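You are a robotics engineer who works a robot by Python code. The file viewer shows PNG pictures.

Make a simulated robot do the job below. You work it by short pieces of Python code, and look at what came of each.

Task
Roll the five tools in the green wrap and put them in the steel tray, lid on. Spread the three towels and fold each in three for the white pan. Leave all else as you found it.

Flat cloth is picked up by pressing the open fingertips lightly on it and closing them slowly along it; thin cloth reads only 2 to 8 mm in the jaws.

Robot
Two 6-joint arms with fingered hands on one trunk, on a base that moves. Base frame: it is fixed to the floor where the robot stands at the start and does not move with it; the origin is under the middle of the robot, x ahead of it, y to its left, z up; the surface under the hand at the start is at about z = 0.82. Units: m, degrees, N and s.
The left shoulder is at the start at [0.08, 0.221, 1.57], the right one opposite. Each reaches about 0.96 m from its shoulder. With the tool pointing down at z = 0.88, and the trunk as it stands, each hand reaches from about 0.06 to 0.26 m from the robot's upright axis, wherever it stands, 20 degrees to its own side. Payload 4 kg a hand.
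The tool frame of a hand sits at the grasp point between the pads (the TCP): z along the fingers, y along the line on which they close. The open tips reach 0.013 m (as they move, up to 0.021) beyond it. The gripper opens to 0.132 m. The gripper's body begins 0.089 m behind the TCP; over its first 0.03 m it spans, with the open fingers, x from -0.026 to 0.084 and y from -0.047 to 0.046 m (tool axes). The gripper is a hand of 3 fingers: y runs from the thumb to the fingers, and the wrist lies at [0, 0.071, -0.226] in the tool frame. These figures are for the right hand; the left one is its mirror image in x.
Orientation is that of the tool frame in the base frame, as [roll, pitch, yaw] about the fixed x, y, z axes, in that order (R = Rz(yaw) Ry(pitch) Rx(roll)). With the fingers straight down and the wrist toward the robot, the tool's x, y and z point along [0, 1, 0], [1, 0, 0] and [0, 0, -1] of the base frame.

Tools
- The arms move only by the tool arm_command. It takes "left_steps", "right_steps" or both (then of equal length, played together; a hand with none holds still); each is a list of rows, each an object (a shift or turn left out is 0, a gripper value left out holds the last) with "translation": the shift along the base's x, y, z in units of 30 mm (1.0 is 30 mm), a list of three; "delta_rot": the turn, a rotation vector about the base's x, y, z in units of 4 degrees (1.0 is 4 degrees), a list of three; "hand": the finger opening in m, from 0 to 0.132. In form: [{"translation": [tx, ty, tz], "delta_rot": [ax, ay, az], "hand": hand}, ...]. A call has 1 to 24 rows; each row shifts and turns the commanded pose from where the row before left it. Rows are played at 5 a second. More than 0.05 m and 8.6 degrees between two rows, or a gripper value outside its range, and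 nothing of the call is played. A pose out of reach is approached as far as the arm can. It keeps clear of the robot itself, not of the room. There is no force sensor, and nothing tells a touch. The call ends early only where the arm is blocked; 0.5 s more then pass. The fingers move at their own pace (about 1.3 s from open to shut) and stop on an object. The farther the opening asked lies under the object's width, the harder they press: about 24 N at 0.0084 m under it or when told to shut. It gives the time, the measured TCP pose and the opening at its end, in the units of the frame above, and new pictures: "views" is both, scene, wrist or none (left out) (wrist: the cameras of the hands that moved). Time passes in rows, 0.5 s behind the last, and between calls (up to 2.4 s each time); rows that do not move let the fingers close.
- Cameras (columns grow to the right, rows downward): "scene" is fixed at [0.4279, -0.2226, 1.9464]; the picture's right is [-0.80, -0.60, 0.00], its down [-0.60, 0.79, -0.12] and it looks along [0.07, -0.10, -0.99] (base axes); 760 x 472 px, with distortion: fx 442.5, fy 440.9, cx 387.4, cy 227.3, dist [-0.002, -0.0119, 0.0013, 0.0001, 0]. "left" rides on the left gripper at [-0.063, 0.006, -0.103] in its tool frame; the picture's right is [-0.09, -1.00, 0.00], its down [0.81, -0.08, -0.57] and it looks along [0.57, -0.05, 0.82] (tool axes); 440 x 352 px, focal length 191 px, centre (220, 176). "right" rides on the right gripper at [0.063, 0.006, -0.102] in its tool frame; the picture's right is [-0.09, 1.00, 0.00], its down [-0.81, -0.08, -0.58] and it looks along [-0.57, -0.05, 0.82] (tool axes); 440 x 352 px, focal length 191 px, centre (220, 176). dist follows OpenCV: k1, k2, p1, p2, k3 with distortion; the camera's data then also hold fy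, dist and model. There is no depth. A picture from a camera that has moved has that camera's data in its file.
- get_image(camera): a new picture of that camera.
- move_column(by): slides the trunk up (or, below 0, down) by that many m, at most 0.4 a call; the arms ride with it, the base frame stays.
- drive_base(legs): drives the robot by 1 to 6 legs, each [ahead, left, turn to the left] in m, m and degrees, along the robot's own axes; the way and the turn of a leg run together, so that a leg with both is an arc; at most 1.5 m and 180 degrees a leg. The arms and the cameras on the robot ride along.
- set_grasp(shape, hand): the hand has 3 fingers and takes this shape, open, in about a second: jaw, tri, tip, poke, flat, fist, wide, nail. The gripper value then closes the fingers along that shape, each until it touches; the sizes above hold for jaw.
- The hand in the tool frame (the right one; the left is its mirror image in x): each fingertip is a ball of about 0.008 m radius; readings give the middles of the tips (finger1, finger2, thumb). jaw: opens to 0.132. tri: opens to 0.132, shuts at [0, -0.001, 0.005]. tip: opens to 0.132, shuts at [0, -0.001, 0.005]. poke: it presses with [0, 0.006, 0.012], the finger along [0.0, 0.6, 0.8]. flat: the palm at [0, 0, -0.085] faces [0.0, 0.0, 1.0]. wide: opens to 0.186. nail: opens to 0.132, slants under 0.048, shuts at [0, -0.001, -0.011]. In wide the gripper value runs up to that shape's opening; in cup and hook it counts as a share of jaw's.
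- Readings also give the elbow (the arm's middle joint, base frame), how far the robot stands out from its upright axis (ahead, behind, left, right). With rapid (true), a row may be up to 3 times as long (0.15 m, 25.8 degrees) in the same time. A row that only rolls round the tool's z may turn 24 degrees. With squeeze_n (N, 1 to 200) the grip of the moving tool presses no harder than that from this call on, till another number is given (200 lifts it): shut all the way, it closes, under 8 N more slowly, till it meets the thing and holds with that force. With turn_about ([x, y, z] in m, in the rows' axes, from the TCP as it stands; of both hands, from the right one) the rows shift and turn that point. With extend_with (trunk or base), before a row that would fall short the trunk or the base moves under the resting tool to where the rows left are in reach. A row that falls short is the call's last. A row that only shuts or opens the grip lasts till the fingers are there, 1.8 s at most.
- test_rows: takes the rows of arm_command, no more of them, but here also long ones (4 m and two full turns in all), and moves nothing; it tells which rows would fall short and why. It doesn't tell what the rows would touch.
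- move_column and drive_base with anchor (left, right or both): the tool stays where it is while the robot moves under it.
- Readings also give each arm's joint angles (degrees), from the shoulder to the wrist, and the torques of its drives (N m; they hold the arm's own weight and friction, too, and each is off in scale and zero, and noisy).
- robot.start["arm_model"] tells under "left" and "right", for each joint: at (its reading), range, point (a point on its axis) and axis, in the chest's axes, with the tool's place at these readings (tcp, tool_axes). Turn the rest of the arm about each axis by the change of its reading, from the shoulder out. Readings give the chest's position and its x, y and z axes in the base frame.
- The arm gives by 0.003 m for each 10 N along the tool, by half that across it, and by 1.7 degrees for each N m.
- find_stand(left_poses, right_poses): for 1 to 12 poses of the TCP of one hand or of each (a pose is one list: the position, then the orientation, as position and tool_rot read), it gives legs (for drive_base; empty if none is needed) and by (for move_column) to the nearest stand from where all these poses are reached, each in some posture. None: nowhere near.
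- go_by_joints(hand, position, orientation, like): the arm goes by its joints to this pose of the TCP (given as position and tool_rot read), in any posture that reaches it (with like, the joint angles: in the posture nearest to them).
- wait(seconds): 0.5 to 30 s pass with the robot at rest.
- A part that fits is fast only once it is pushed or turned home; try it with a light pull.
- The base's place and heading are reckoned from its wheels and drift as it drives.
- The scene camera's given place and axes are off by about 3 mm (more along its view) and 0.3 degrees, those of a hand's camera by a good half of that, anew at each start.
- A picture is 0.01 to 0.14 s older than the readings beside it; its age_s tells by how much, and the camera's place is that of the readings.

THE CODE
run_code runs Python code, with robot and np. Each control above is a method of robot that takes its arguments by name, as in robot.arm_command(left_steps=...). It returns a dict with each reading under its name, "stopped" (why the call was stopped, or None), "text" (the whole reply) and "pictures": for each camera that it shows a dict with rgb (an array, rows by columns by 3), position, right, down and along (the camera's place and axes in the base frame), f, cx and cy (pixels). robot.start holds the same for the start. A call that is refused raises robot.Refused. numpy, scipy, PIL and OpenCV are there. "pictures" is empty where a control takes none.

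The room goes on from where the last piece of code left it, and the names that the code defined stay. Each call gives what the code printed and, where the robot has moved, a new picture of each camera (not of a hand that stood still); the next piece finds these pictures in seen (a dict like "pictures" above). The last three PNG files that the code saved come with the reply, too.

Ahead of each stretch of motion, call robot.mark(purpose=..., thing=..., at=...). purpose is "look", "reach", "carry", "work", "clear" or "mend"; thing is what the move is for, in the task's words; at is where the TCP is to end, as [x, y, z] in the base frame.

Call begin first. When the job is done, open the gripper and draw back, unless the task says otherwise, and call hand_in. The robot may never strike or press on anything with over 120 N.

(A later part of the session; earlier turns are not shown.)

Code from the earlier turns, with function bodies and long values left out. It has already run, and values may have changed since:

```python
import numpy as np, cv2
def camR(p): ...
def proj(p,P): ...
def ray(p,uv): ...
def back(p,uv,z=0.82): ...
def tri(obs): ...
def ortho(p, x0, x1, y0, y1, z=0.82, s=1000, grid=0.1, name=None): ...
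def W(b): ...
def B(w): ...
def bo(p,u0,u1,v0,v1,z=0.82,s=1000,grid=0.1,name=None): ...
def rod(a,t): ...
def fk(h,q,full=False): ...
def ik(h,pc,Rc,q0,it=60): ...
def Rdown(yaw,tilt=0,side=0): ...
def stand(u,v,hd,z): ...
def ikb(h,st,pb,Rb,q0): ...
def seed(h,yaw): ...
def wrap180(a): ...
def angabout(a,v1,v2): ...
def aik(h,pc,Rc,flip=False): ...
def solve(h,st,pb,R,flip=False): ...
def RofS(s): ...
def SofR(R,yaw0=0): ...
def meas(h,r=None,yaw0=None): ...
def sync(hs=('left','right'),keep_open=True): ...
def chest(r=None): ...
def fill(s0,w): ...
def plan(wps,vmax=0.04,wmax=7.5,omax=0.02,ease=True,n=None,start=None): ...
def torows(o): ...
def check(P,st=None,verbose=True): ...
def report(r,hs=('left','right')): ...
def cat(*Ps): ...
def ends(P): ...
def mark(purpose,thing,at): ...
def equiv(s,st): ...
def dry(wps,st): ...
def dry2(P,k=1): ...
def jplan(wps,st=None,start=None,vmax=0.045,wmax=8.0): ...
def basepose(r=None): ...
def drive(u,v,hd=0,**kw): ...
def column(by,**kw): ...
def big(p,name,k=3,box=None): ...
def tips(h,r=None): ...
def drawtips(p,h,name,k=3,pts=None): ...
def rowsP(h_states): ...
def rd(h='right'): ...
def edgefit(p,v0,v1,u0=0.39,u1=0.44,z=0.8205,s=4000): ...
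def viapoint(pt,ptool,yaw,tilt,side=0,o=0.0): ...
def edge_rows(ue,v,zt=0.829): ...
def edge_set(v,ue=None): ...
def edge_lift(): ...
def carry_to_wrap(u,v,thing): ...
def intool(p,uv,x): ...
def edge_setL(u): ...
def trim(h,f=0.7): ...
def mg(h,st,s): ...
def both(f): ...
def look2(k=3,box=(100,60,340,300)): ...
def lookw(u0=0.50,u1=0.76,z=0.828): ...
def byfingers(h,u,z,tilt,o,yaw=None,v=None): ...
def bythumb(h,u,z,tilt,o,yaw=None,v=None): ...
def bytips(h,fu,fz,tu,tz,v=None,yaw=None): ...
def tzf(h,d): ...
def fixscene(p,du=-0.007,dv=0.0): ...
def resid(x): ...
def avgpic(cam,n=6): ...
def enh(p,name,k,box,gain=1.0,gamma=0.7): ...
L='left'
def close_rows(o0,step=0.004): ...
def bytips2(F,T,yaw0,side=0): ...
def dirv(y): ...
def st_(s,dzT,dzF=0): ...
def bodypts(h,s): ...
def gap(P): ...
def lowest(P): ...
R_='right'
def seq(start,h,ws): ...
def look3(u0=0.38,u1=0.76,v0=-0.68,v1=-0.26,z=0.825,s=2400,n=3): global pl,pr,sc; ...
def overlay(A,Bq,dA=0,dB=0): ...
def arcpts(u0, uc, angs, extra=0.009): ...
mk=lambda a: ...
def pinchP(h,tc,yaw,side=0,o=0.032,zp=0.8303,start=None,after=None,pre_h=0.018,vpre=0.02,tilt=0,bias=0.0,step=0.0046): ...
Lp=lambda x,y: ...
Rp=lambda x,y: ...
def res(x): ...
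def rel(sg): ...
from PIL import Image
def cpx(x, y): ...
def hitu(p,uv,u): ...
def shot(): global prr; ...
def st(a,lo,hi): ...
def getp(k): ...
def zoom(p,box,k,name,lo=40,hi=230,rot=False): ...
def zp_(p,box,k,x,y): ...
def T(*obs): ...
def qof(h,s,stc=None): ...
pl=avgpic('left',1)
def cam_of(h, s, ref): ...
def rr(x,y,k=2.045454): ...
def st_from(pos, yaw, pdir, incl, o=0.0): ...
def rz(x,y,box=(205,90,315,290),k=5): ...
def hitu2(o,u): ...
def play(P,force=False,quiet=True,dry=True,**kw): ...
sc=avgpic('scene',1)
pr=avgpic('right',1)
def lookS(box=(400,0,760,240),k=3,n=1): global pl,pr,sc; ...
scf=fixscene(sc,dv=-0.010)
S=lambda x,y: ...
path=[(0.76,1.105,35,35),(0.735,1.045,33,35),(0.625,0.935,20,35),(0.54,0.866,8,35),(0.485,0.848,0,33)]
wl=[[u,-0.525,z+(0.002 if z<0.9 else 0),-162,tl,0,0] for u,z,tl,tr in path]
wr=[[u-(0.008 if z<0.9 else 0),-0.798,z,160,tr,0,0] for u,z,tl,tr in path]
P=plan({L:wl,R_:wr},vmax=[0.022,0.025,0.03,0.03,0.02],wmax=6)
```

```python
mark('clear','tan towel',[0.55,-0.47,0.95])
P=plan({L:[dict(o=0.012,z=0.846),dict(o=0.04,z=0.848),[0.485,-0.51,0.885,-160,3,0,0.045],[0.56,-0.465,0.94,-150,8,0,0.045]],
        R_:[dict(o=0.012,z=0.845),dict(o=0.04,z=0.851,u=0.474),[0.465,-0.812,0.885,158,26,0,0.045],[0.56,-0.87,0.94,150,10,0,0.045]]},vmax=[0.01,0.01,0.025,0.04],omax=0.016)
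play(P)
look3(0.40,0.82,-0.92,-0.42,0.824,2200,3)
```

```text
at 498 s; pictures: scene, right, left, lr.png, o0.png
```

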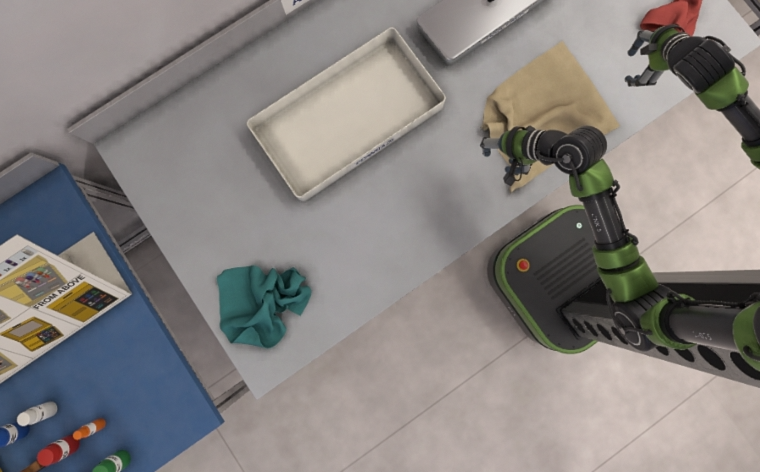

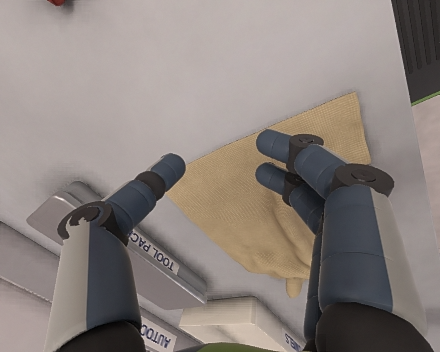

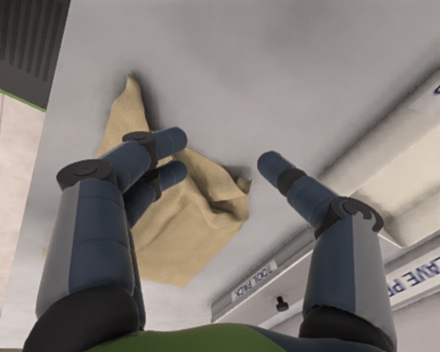

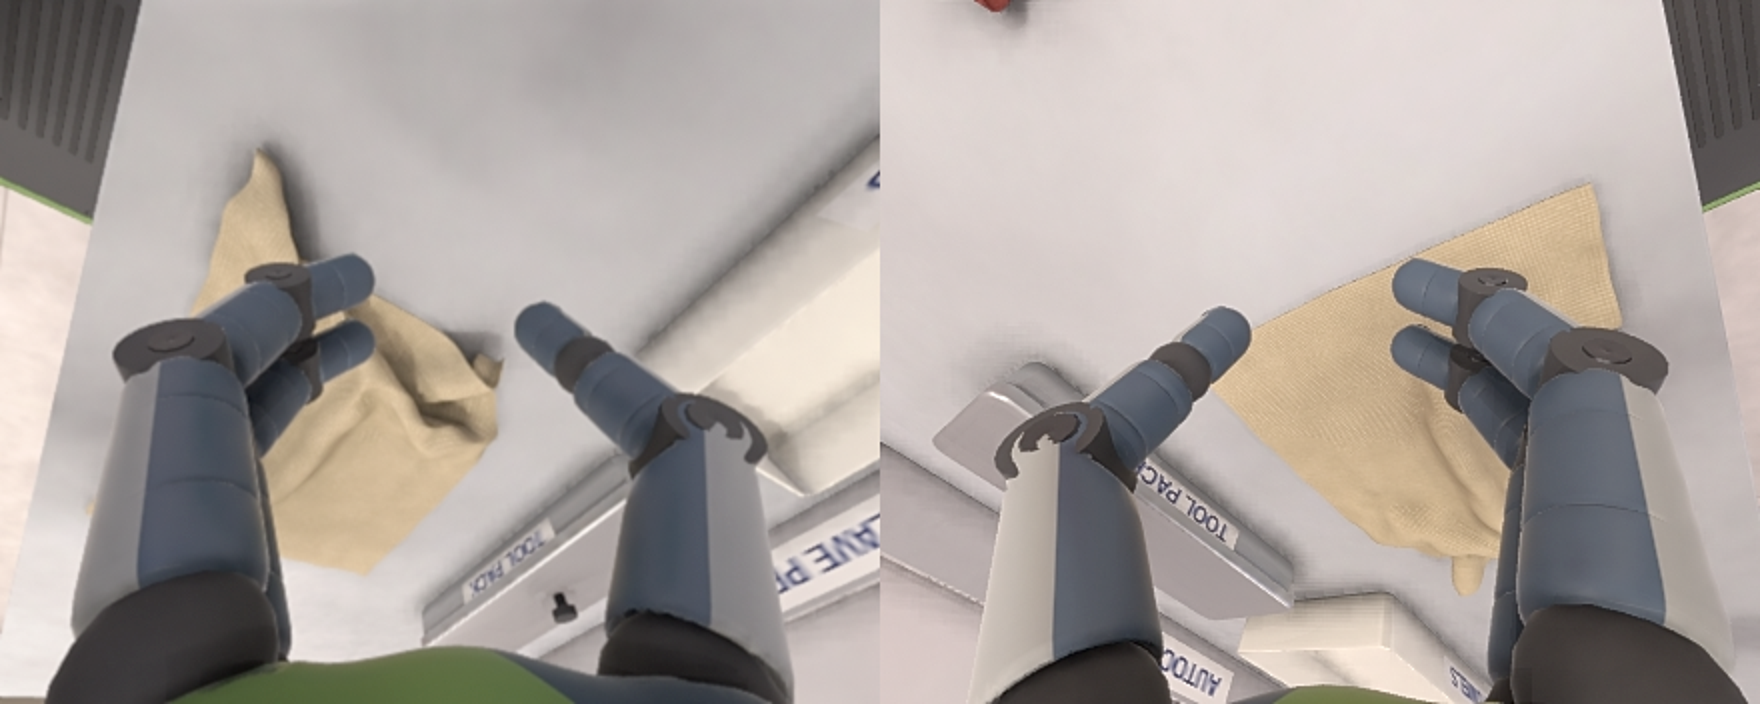

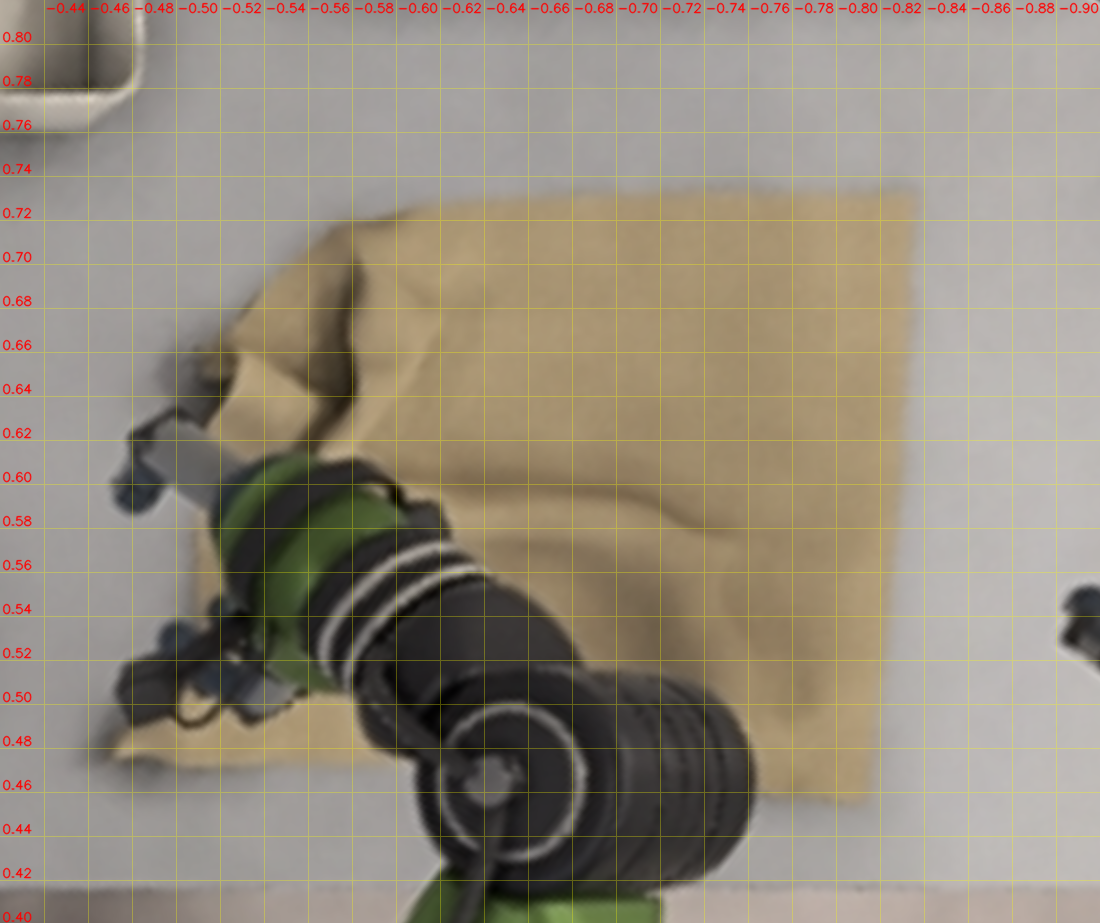

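```python
pl=avgpic('left',8);pr=avgpic('right',8);sc=avgpic('scene',8)
a=zoom(pl,(180,135,270,245),8,None,20,200); b=zoom(pr,(255,235,320,310),11,None,20,200)
c=zoom(sc,(470,80,525,145),13,None,40,190)
H=880
pad=lambda x:np.pad(x,((0,H-x.shape[0]),(0,0),(0,0)))
Image.fromarray(np.hstack([pad(a),pad(b),pad(c)])).save('a.png')
print(T(Lp(257,148),Rp(1592,183))) 
scf=fixscene(sc,dv=0)
print('near right corner: right cam',np.round(B(back(*Rp(1592,183),0.823)),3),'far right: left cam',np.round(B(back(*Lp(367,575),0.823)),3))
```

```text
(array([ 0.37  , -0.6156,  0.3318]), array([0.0312, 0.0312]))
near right corner: right cam [ 0.456 -0.82   0.823] far right: left cam [ 0.734 -0.841  0.823]
at 498 s; pictures: none, as the robot has not moved
```

```python
Image.fromarray(a).save('a1.png');Image.fromarray(b).save('a2.png');Image.fromarray(c).save('a3.png')
```

```text
at 498 s; pictures: a1.png, a2.png, a3.png
```

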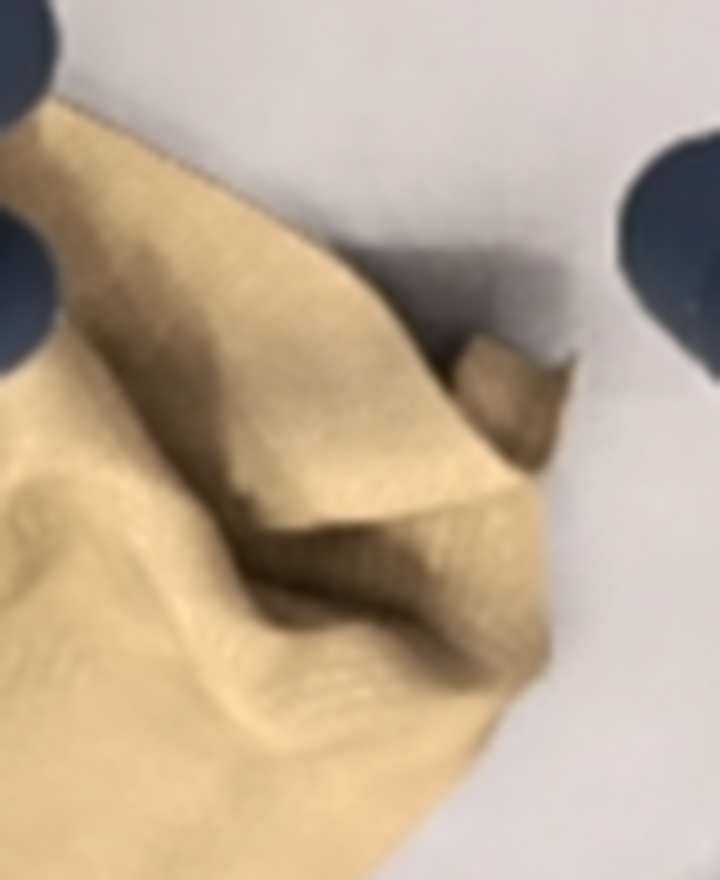

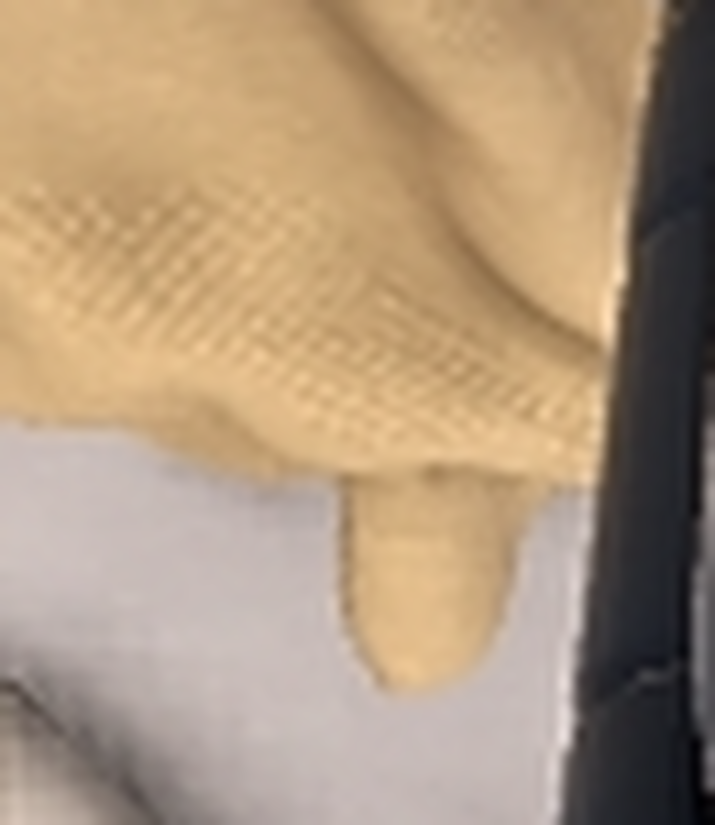

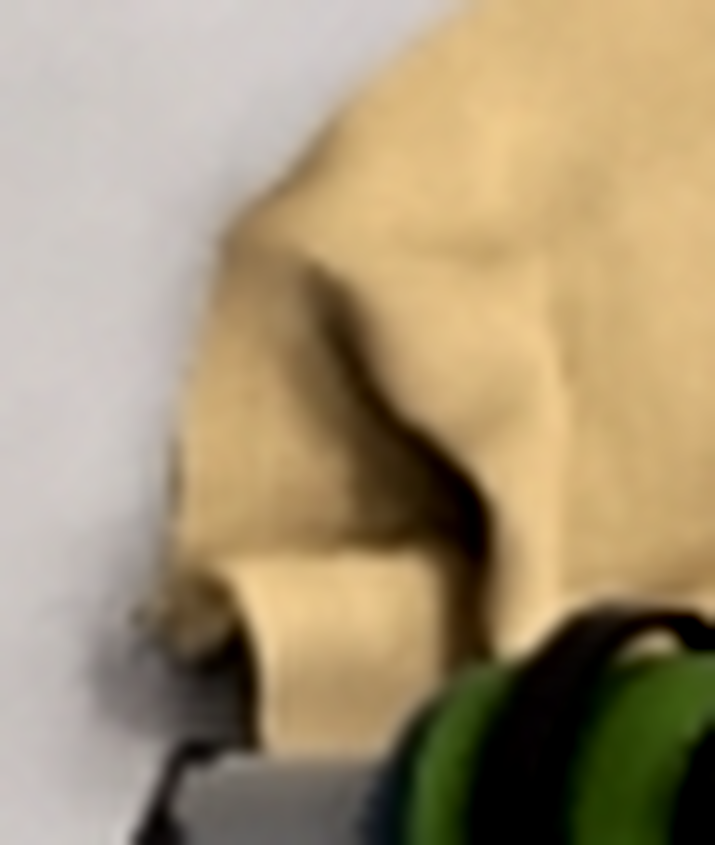

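```python
scf=fixscene(sc,du=-0.006,dv=-0.006)
La=lambda x,y:zp_(pl,(180,135),8,x,y); Sa=lambda x,y:zp_(scf,(470,80),13,x,y)
print('tip',T(La(578,350),Sa(140,615)),'small fold',T(La(478,335),Sa(195,660)),'arch',T(La(530,478),Sa(225,565)), T(La(530,478),zp_(pr,(255,235),11,420,690)))
mark('reach','tan towel',[0.66,-0.505,0.885])
P=plan({L:[[0.655,-0.505,0.885,-150,4,0,0.03]]},vmax=0.04)
play(P)
pl=avgpic('left',6)
zoom(pl,(150,80,310,220),7,'a.png',20,200)
```

```text
tip (array([ 0.6608, -0.5106,  0.8352]), array([0.0009, 0.0009])) small fold (array([ 0.6481, -0.519 ,  0.827 ]), array([0.0008, 0.0008])) arch (array([ 0.6557, -0.5242,  0.8561]), array([0.0009, 0.0009])) (array([ 0.6511, -0.5222,  0.8611]), array([0.0006, 0.0006]))
at 499 s; pictures: scene, left, a.png
```

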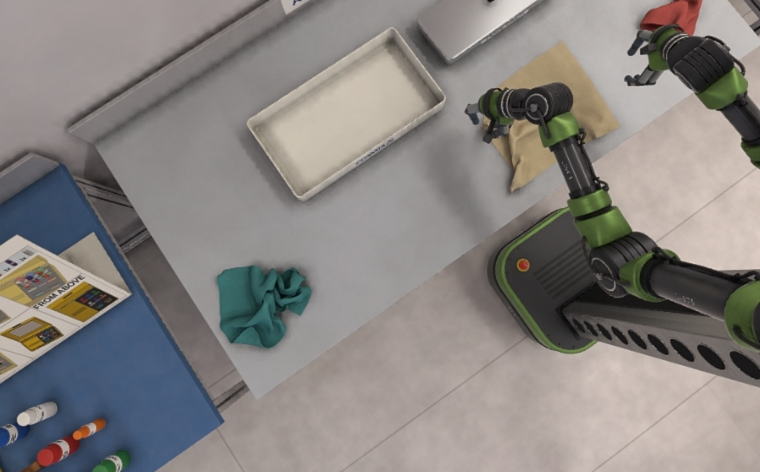

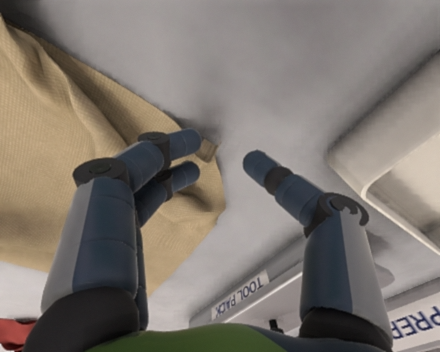

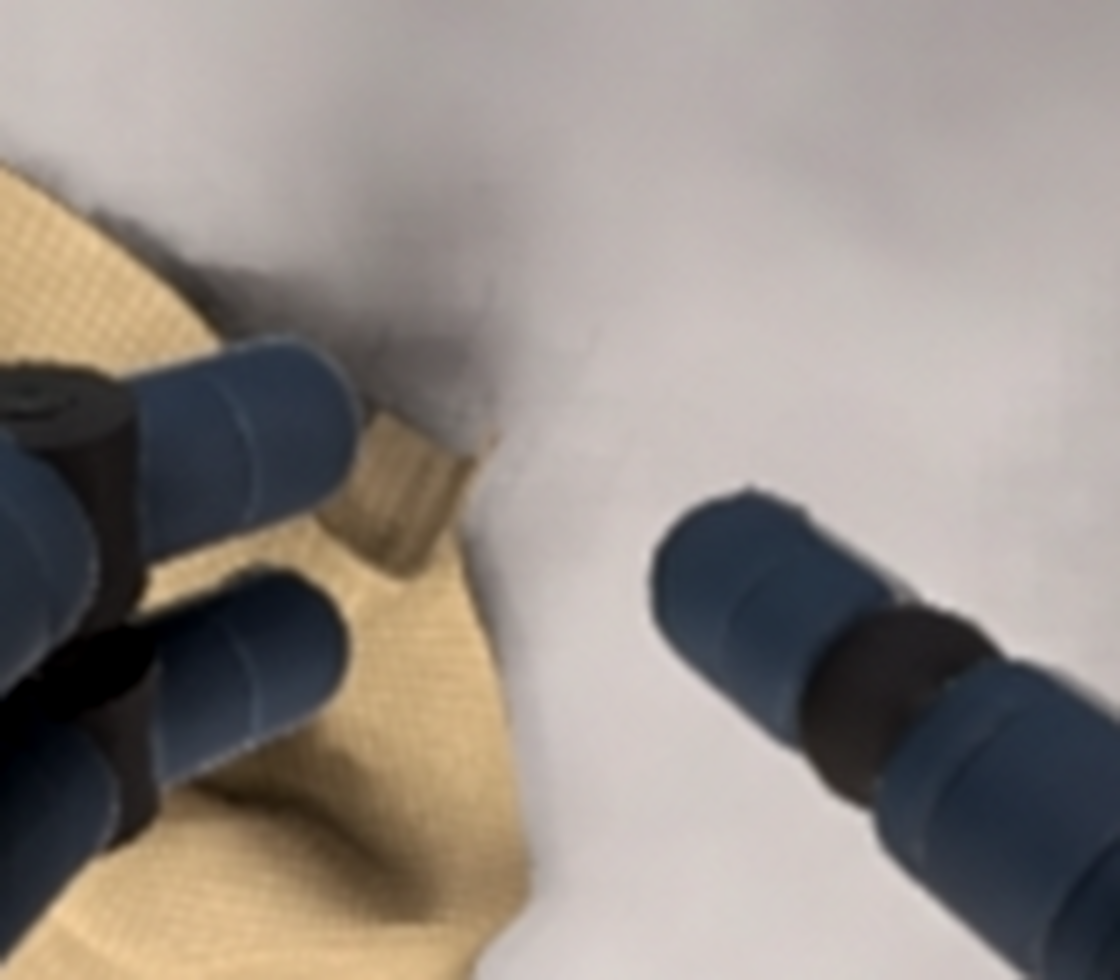

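```python
def byF(F,yaw,tilt,o,side=0): return viapoint(F,[0,o/2+0.0085,0.005],yaw,tilt,side,o)
def byT(Tt,yaw,tilt,o,side=0): return viapoint(Tt,[0,-o/2-0.009,0.0035],yaw,tilt,side,o)
mark('work','tan towel',[0.757,-0.525,0.836])
ws=[byF([0.681,-0.547,0.85],-140,12,0.02),byF([0.678,-0.549,0.828],-140,12,0.02)]
P1=plan({L:ws},vmax=[0.022,0.011])
P2=plan({L:[byF([0.712,-0.534,0.828],-156,12,0.02),byF([0.739,-0.528,0.828],-170,12,0.02)]},vmax=0.014,start=ends(P1))
P3=plan({L:[byF([0.739,-0.526,0.86],-169,11,0.024),[0.64,-0.46,0.93,-158,6,0,0.034]]},vmax=[0.02,0.04],start=ends(P2))
P=cat(P1,P2,P3); print(check(P))
play(P)
look3(0.40,0.82,-0.92,-0.42,0.824,2200,3)
```

```text
left rows 19 margin 22 at 19 max joint step 11 end q [-5, 3, 101, -22, -63, -150]
21.527817806270633
at 503 s; pictures: scene, left, lr.png, o0.png
```

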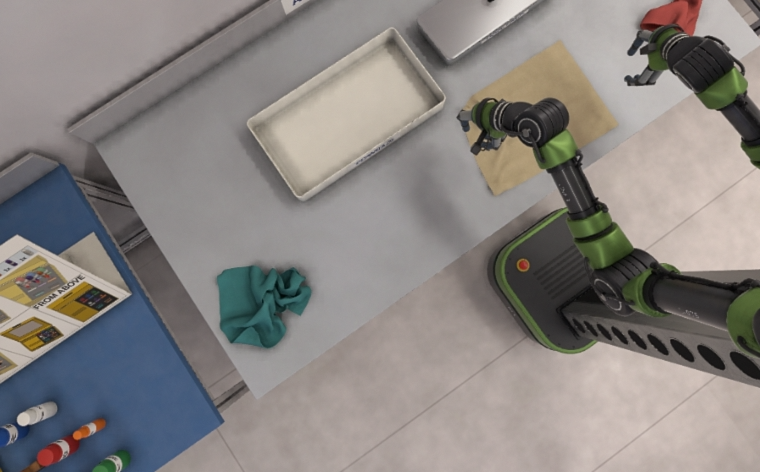

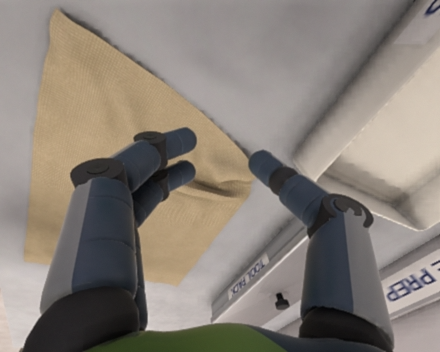

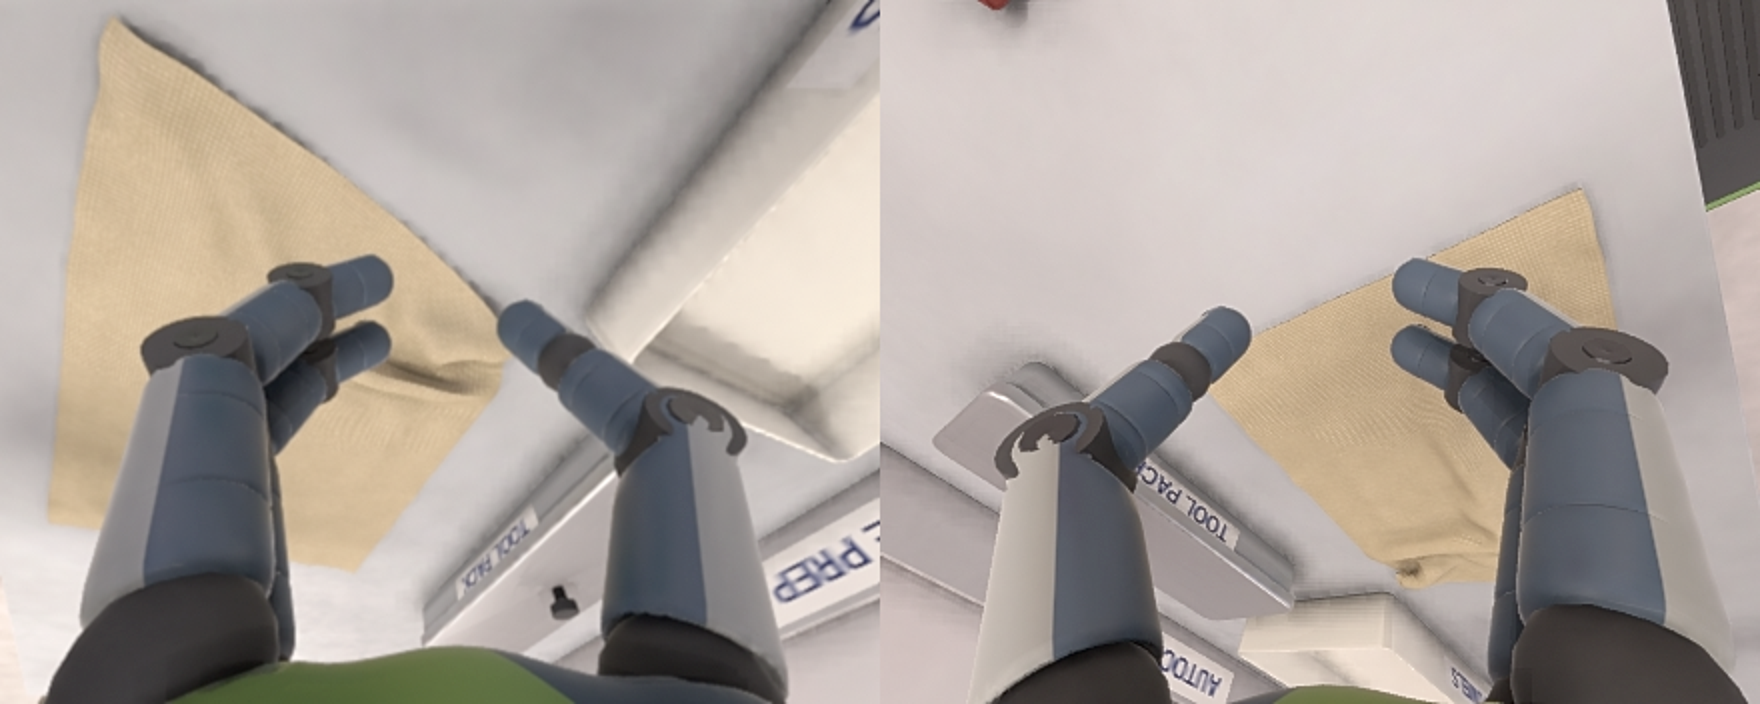

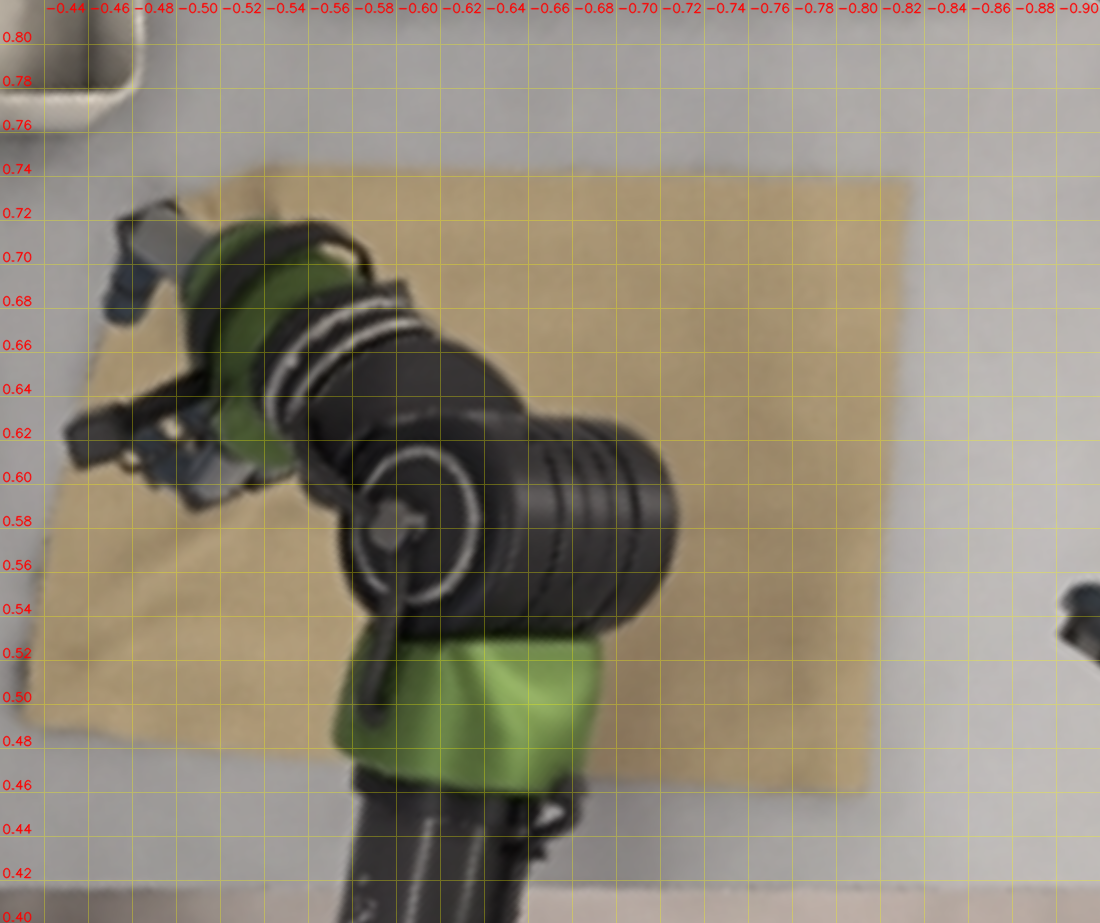

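```python
A=bo(pl,0.42,0.80,-0.88,-0.39,z=0.823,s=2400,grid=0.02); Image.fromarray(A).save('a1.png')
A=bo(pr,0.42,0.80,-0.88,-0.39,z=0.823,s=2400,grid=0.02); Image.fromarray(A).save('a2.png')
zoom(pl,(170,130,280,230),8,'a3.png',20,200)
```

```text
at 503 s; pictures: a1.png, a2.png, a3.png
```

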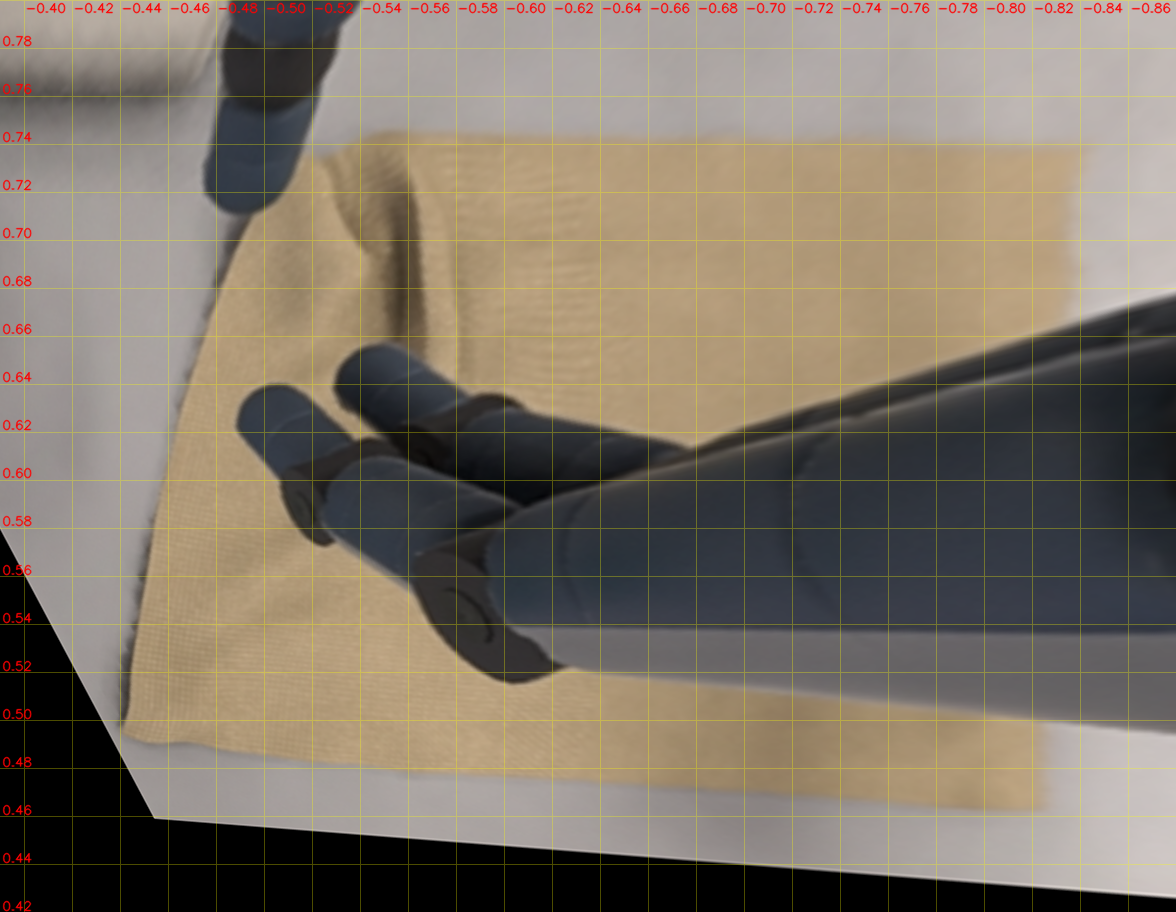

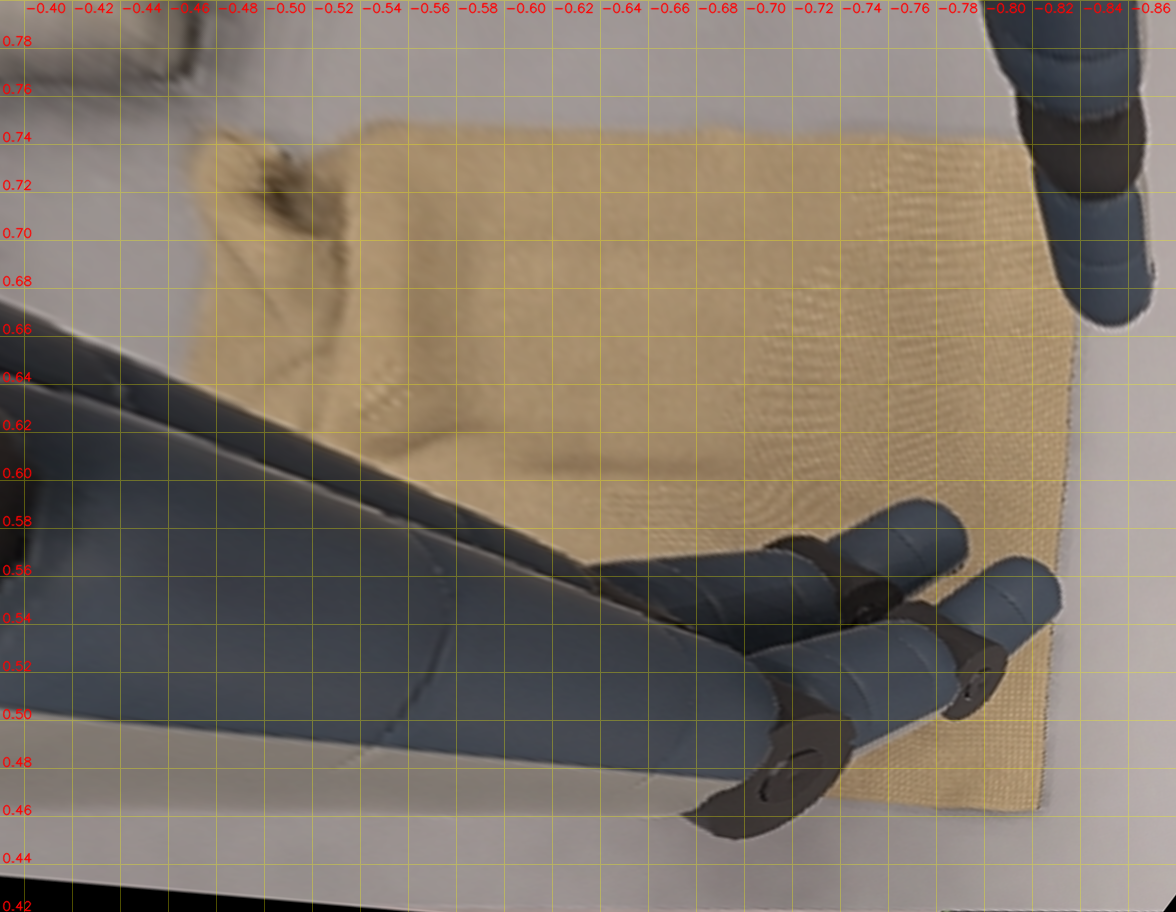

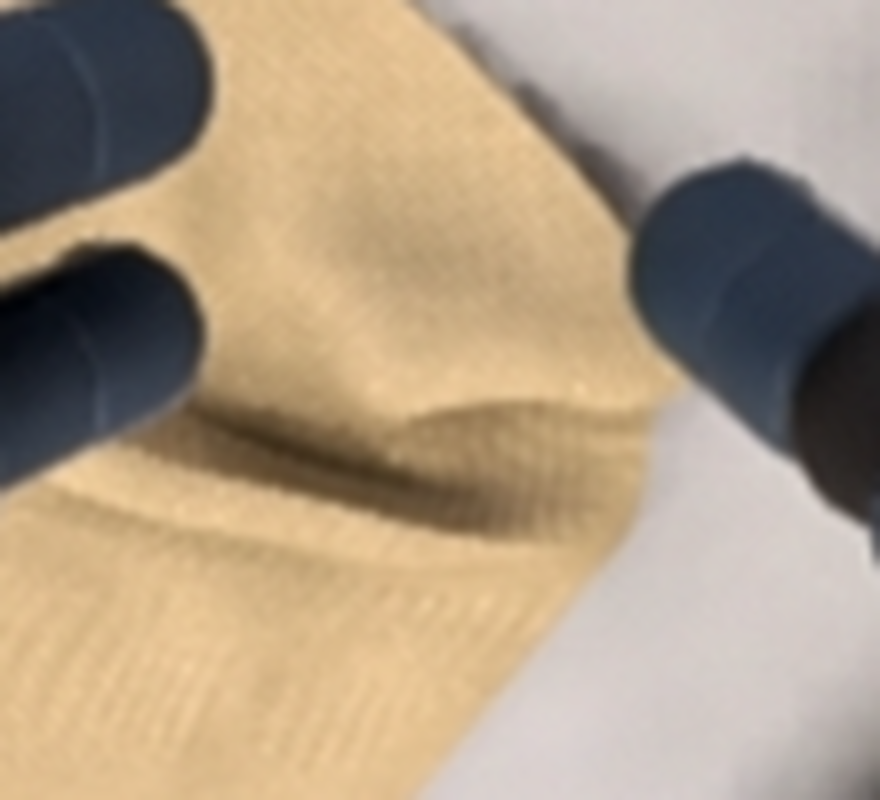

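```python
mark('work','tan towel',[0.72,-0.455,0.836])
ws=[byF([0.70,-0.50,0.852],-118,11,0.014,4),byF([0.704,-0.503,0.8275],-114,11,0.014,4)]
P1=plan({L:ws},vmax=[0.03,0.011])
P2=plan({L:[byF([0.716,-0.465,0.8275],-106,11,0.014,5)]},vmax=0.013,start=ends(P1))
P3=plan({L:[byF([0.707,-0.462,0.86],-110,10,0.018,5),[0.58,-0.43,0.92,-150,6,0,0.034]]},vmax=[0.02,0.04],start=ends(P2))
P=cat(P1,P2,P3); print(check(P))
# clearance to the pan (near wall u>=0.757, v>-0.478, z<0.885)
def panclear(h,P):
    m=9
    for s in P[h]:
        pts,r=bodypts(h,s)
        d=np.stack([np.maximum(0,0.757-pts[:,0]),np.maximum(0,-0.478-pts[:,1]),np.maximum(0,pts[:,2]-0.885)],1)
        m=min(m,(np.linalg.norm(d,axis=1)-r).min())
    return m
print(panclear(L,P))
```

```text
left rows 26 margin 22 at 0 max joint step 12 end q [-3, -5, 109, -26, -65, -144]
27.6516934189591
0.018784668202104435
at 503 s; pictures: none, as the robot has not moved
```

```python
ws=[byF([0.70,-0.502,0.852],-138,12,0.014,2),byF([0.704,-0.505,0.8275],-134,12,0.012,2)]
P1=plan({L:ws},vmax=[0.03,0.011])
P2=plan({L:[byF([0.716,-0.466,0.8275],-127,12,0.012,3)]},vmax=0.013,start=ends(P1))
P3=plan({L:[byF([0.705,-0.463,0.858],-130,12,0.016,3),[0.55,-0.43,0.91,-156,5,0,0.034]]},vmax=[0.02,0.04],start=ends(P2))
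P=cat(P1,P2,P3); print(check(P),panclear(L,P))
PR=plan({R_:[[0.52,-0.83,0.91,166,5,0,0.034]]},vmax=0.02)
P=overlay(P,PR,0,len(P[L])-len(PR[R_]))
if panclear(L,P)>0.006:
    play(P)
    look3(0.40,0.82,-0.92,-0.38,0.824,2200,3)
```

```text
left rows 20 margin 20 at 20 max joint step 13 end q [-1, -10, 112, -20, -61, -152]
20.422440604506335 0.00326874507836797
at 503 s; pictures: none, as the robot has not moved
```

```python
ws=[byF([0.70,-0.502,0.852],-132,12,0.014,3),byF([0.704,-0.505,0.8275],-128,12,0.012,3)]
P1=plan({L:ws},vmax=[0.03,0.011])
P2=plan({L:[byF([0.713,-0.466,0.8275],-120,12,0.012,5)]},vmax=0.013,start=ends(P1))
P3=plan({L:[byF([0.70,-0.463,0.858],-124,12,0.016,5),[0.55,-0.43,0.91,-156,5,0,0.034]]},vmax=[0.02,0.04],start=ends(P2))
P=cat(P1,P2,P3); print(check(P),panclear(L,P))
P=overlay(P,PR,0,len(P[L])-len(PR[R_]))
if panclear(L,P)>0.006:
    play(P)
    look3(0.40,0.82,-0.92,-0.38,0.824,2200,3)
```

```text
left rows 21 margin 20 at 21 max joint step 14 end q [-1, -10, 112, -20, -61, -152]
20.422440604506363 0.012232260423230364
at 508 s; pictures: scene, right, left, lr.png, o0.png
```

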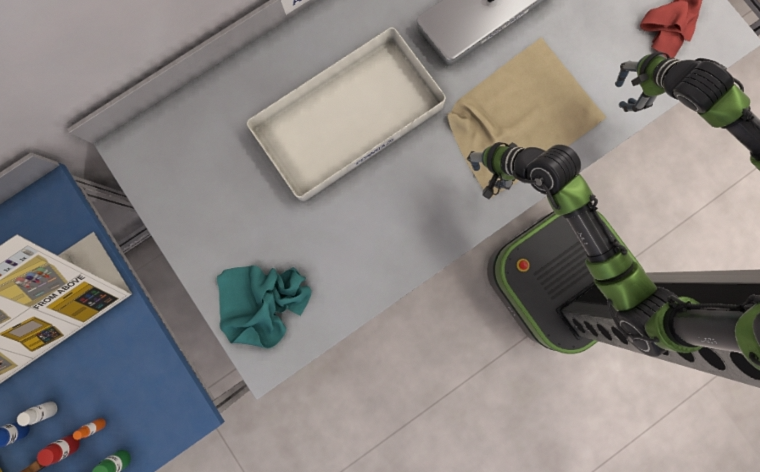

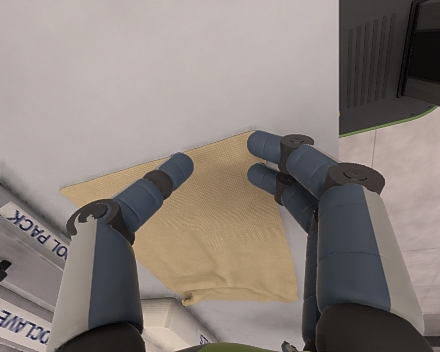

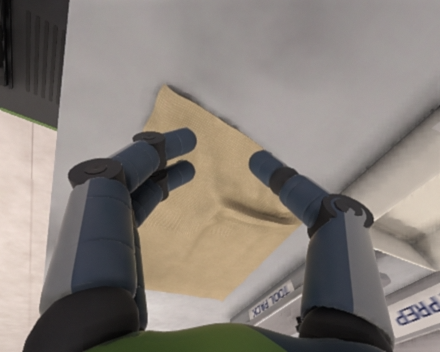

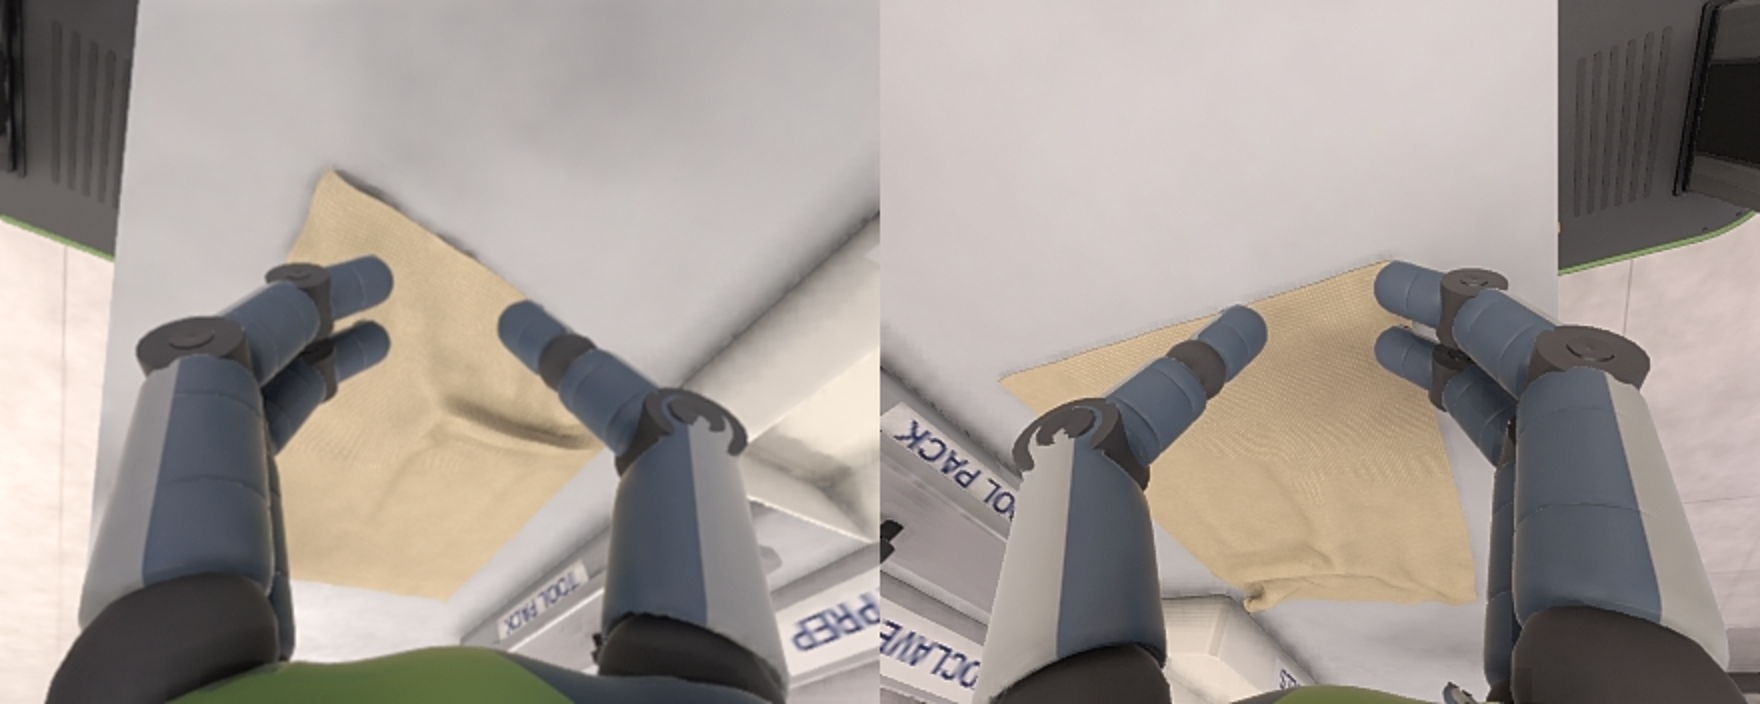

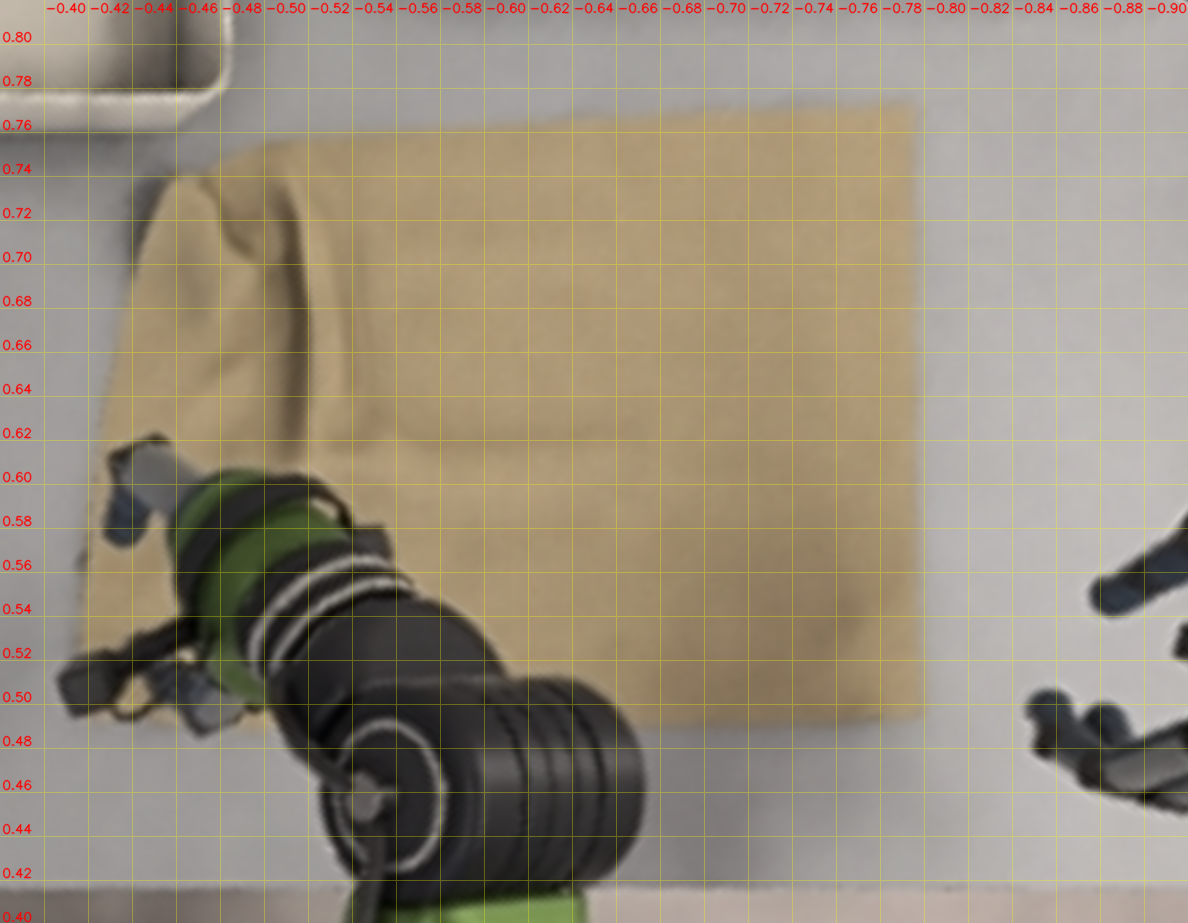

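```python
pl=avgpic('left',8);pr=avgpic('right',10);sc=avgpic('scene',12)
zoom(pr,(170,270,260,320),14,'a1.png',40,190,rot=True)
A=bo(fixscene(sc,-0.006,-0.006),0.58,0.78,-0.58,-0.40,z=0.828,s=4500,grid=0.02); Image.fromarray(st(A,60,200)).save('a2.png')
```

```text
at 508 s; pictures: a1.png, a2.png
```

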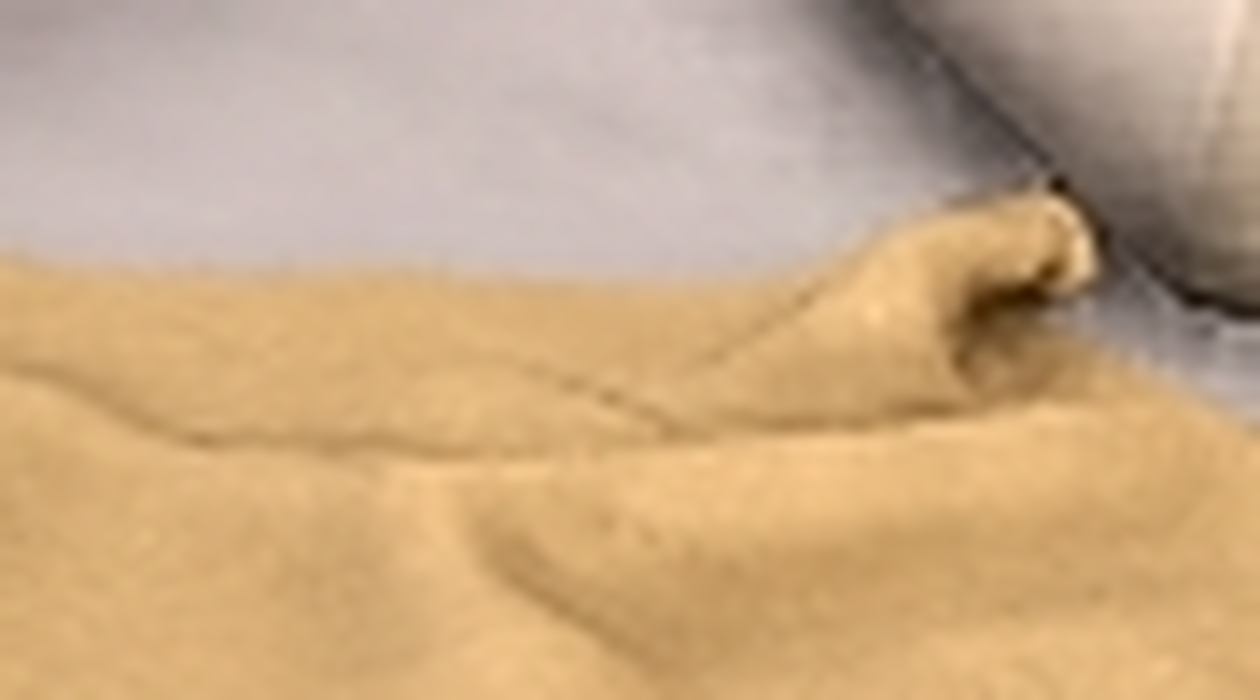

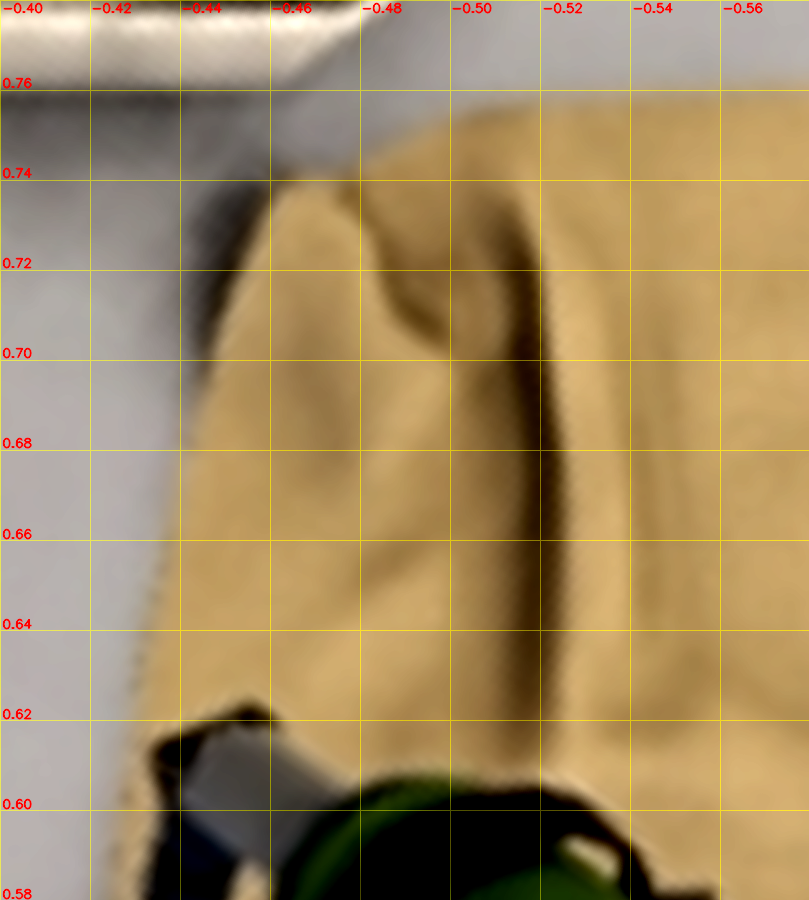

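```python
P=plan({L:[[0.69,-0.435,0.895,-142,10,0,0.05]],R_:[[0.745,-0.75,0.875,162,10,0,0.034]]},vmax=0.04)
print(check(P),panclear(L,P),gap(P))
mark('reach','tan towel',[0.69,-0.435,0.895])
play(P)
pl=avgpic('left',8);pr=avgpic('right',8)
zoom(pl,(170,110,300,230),8,'a1.png',20,200,rot=True)
zoom(pr,(100,200,340,352),5,'a2.png',20,200,rot=True)
```

```text
left rows 8 margin 20 at 0 max joint step 5 end q [-5, 11, 85, -37, -61, -128]
right rows 8 margin 28 at 0 max joint step 9 end q [-21, 23, 63, -38, -51, -126]
22.031296467916718 0.03281563184741163 (np.float64(0.098), 8)
at 511 s; pictures: scene, right, left, a1.png, a2.png
```

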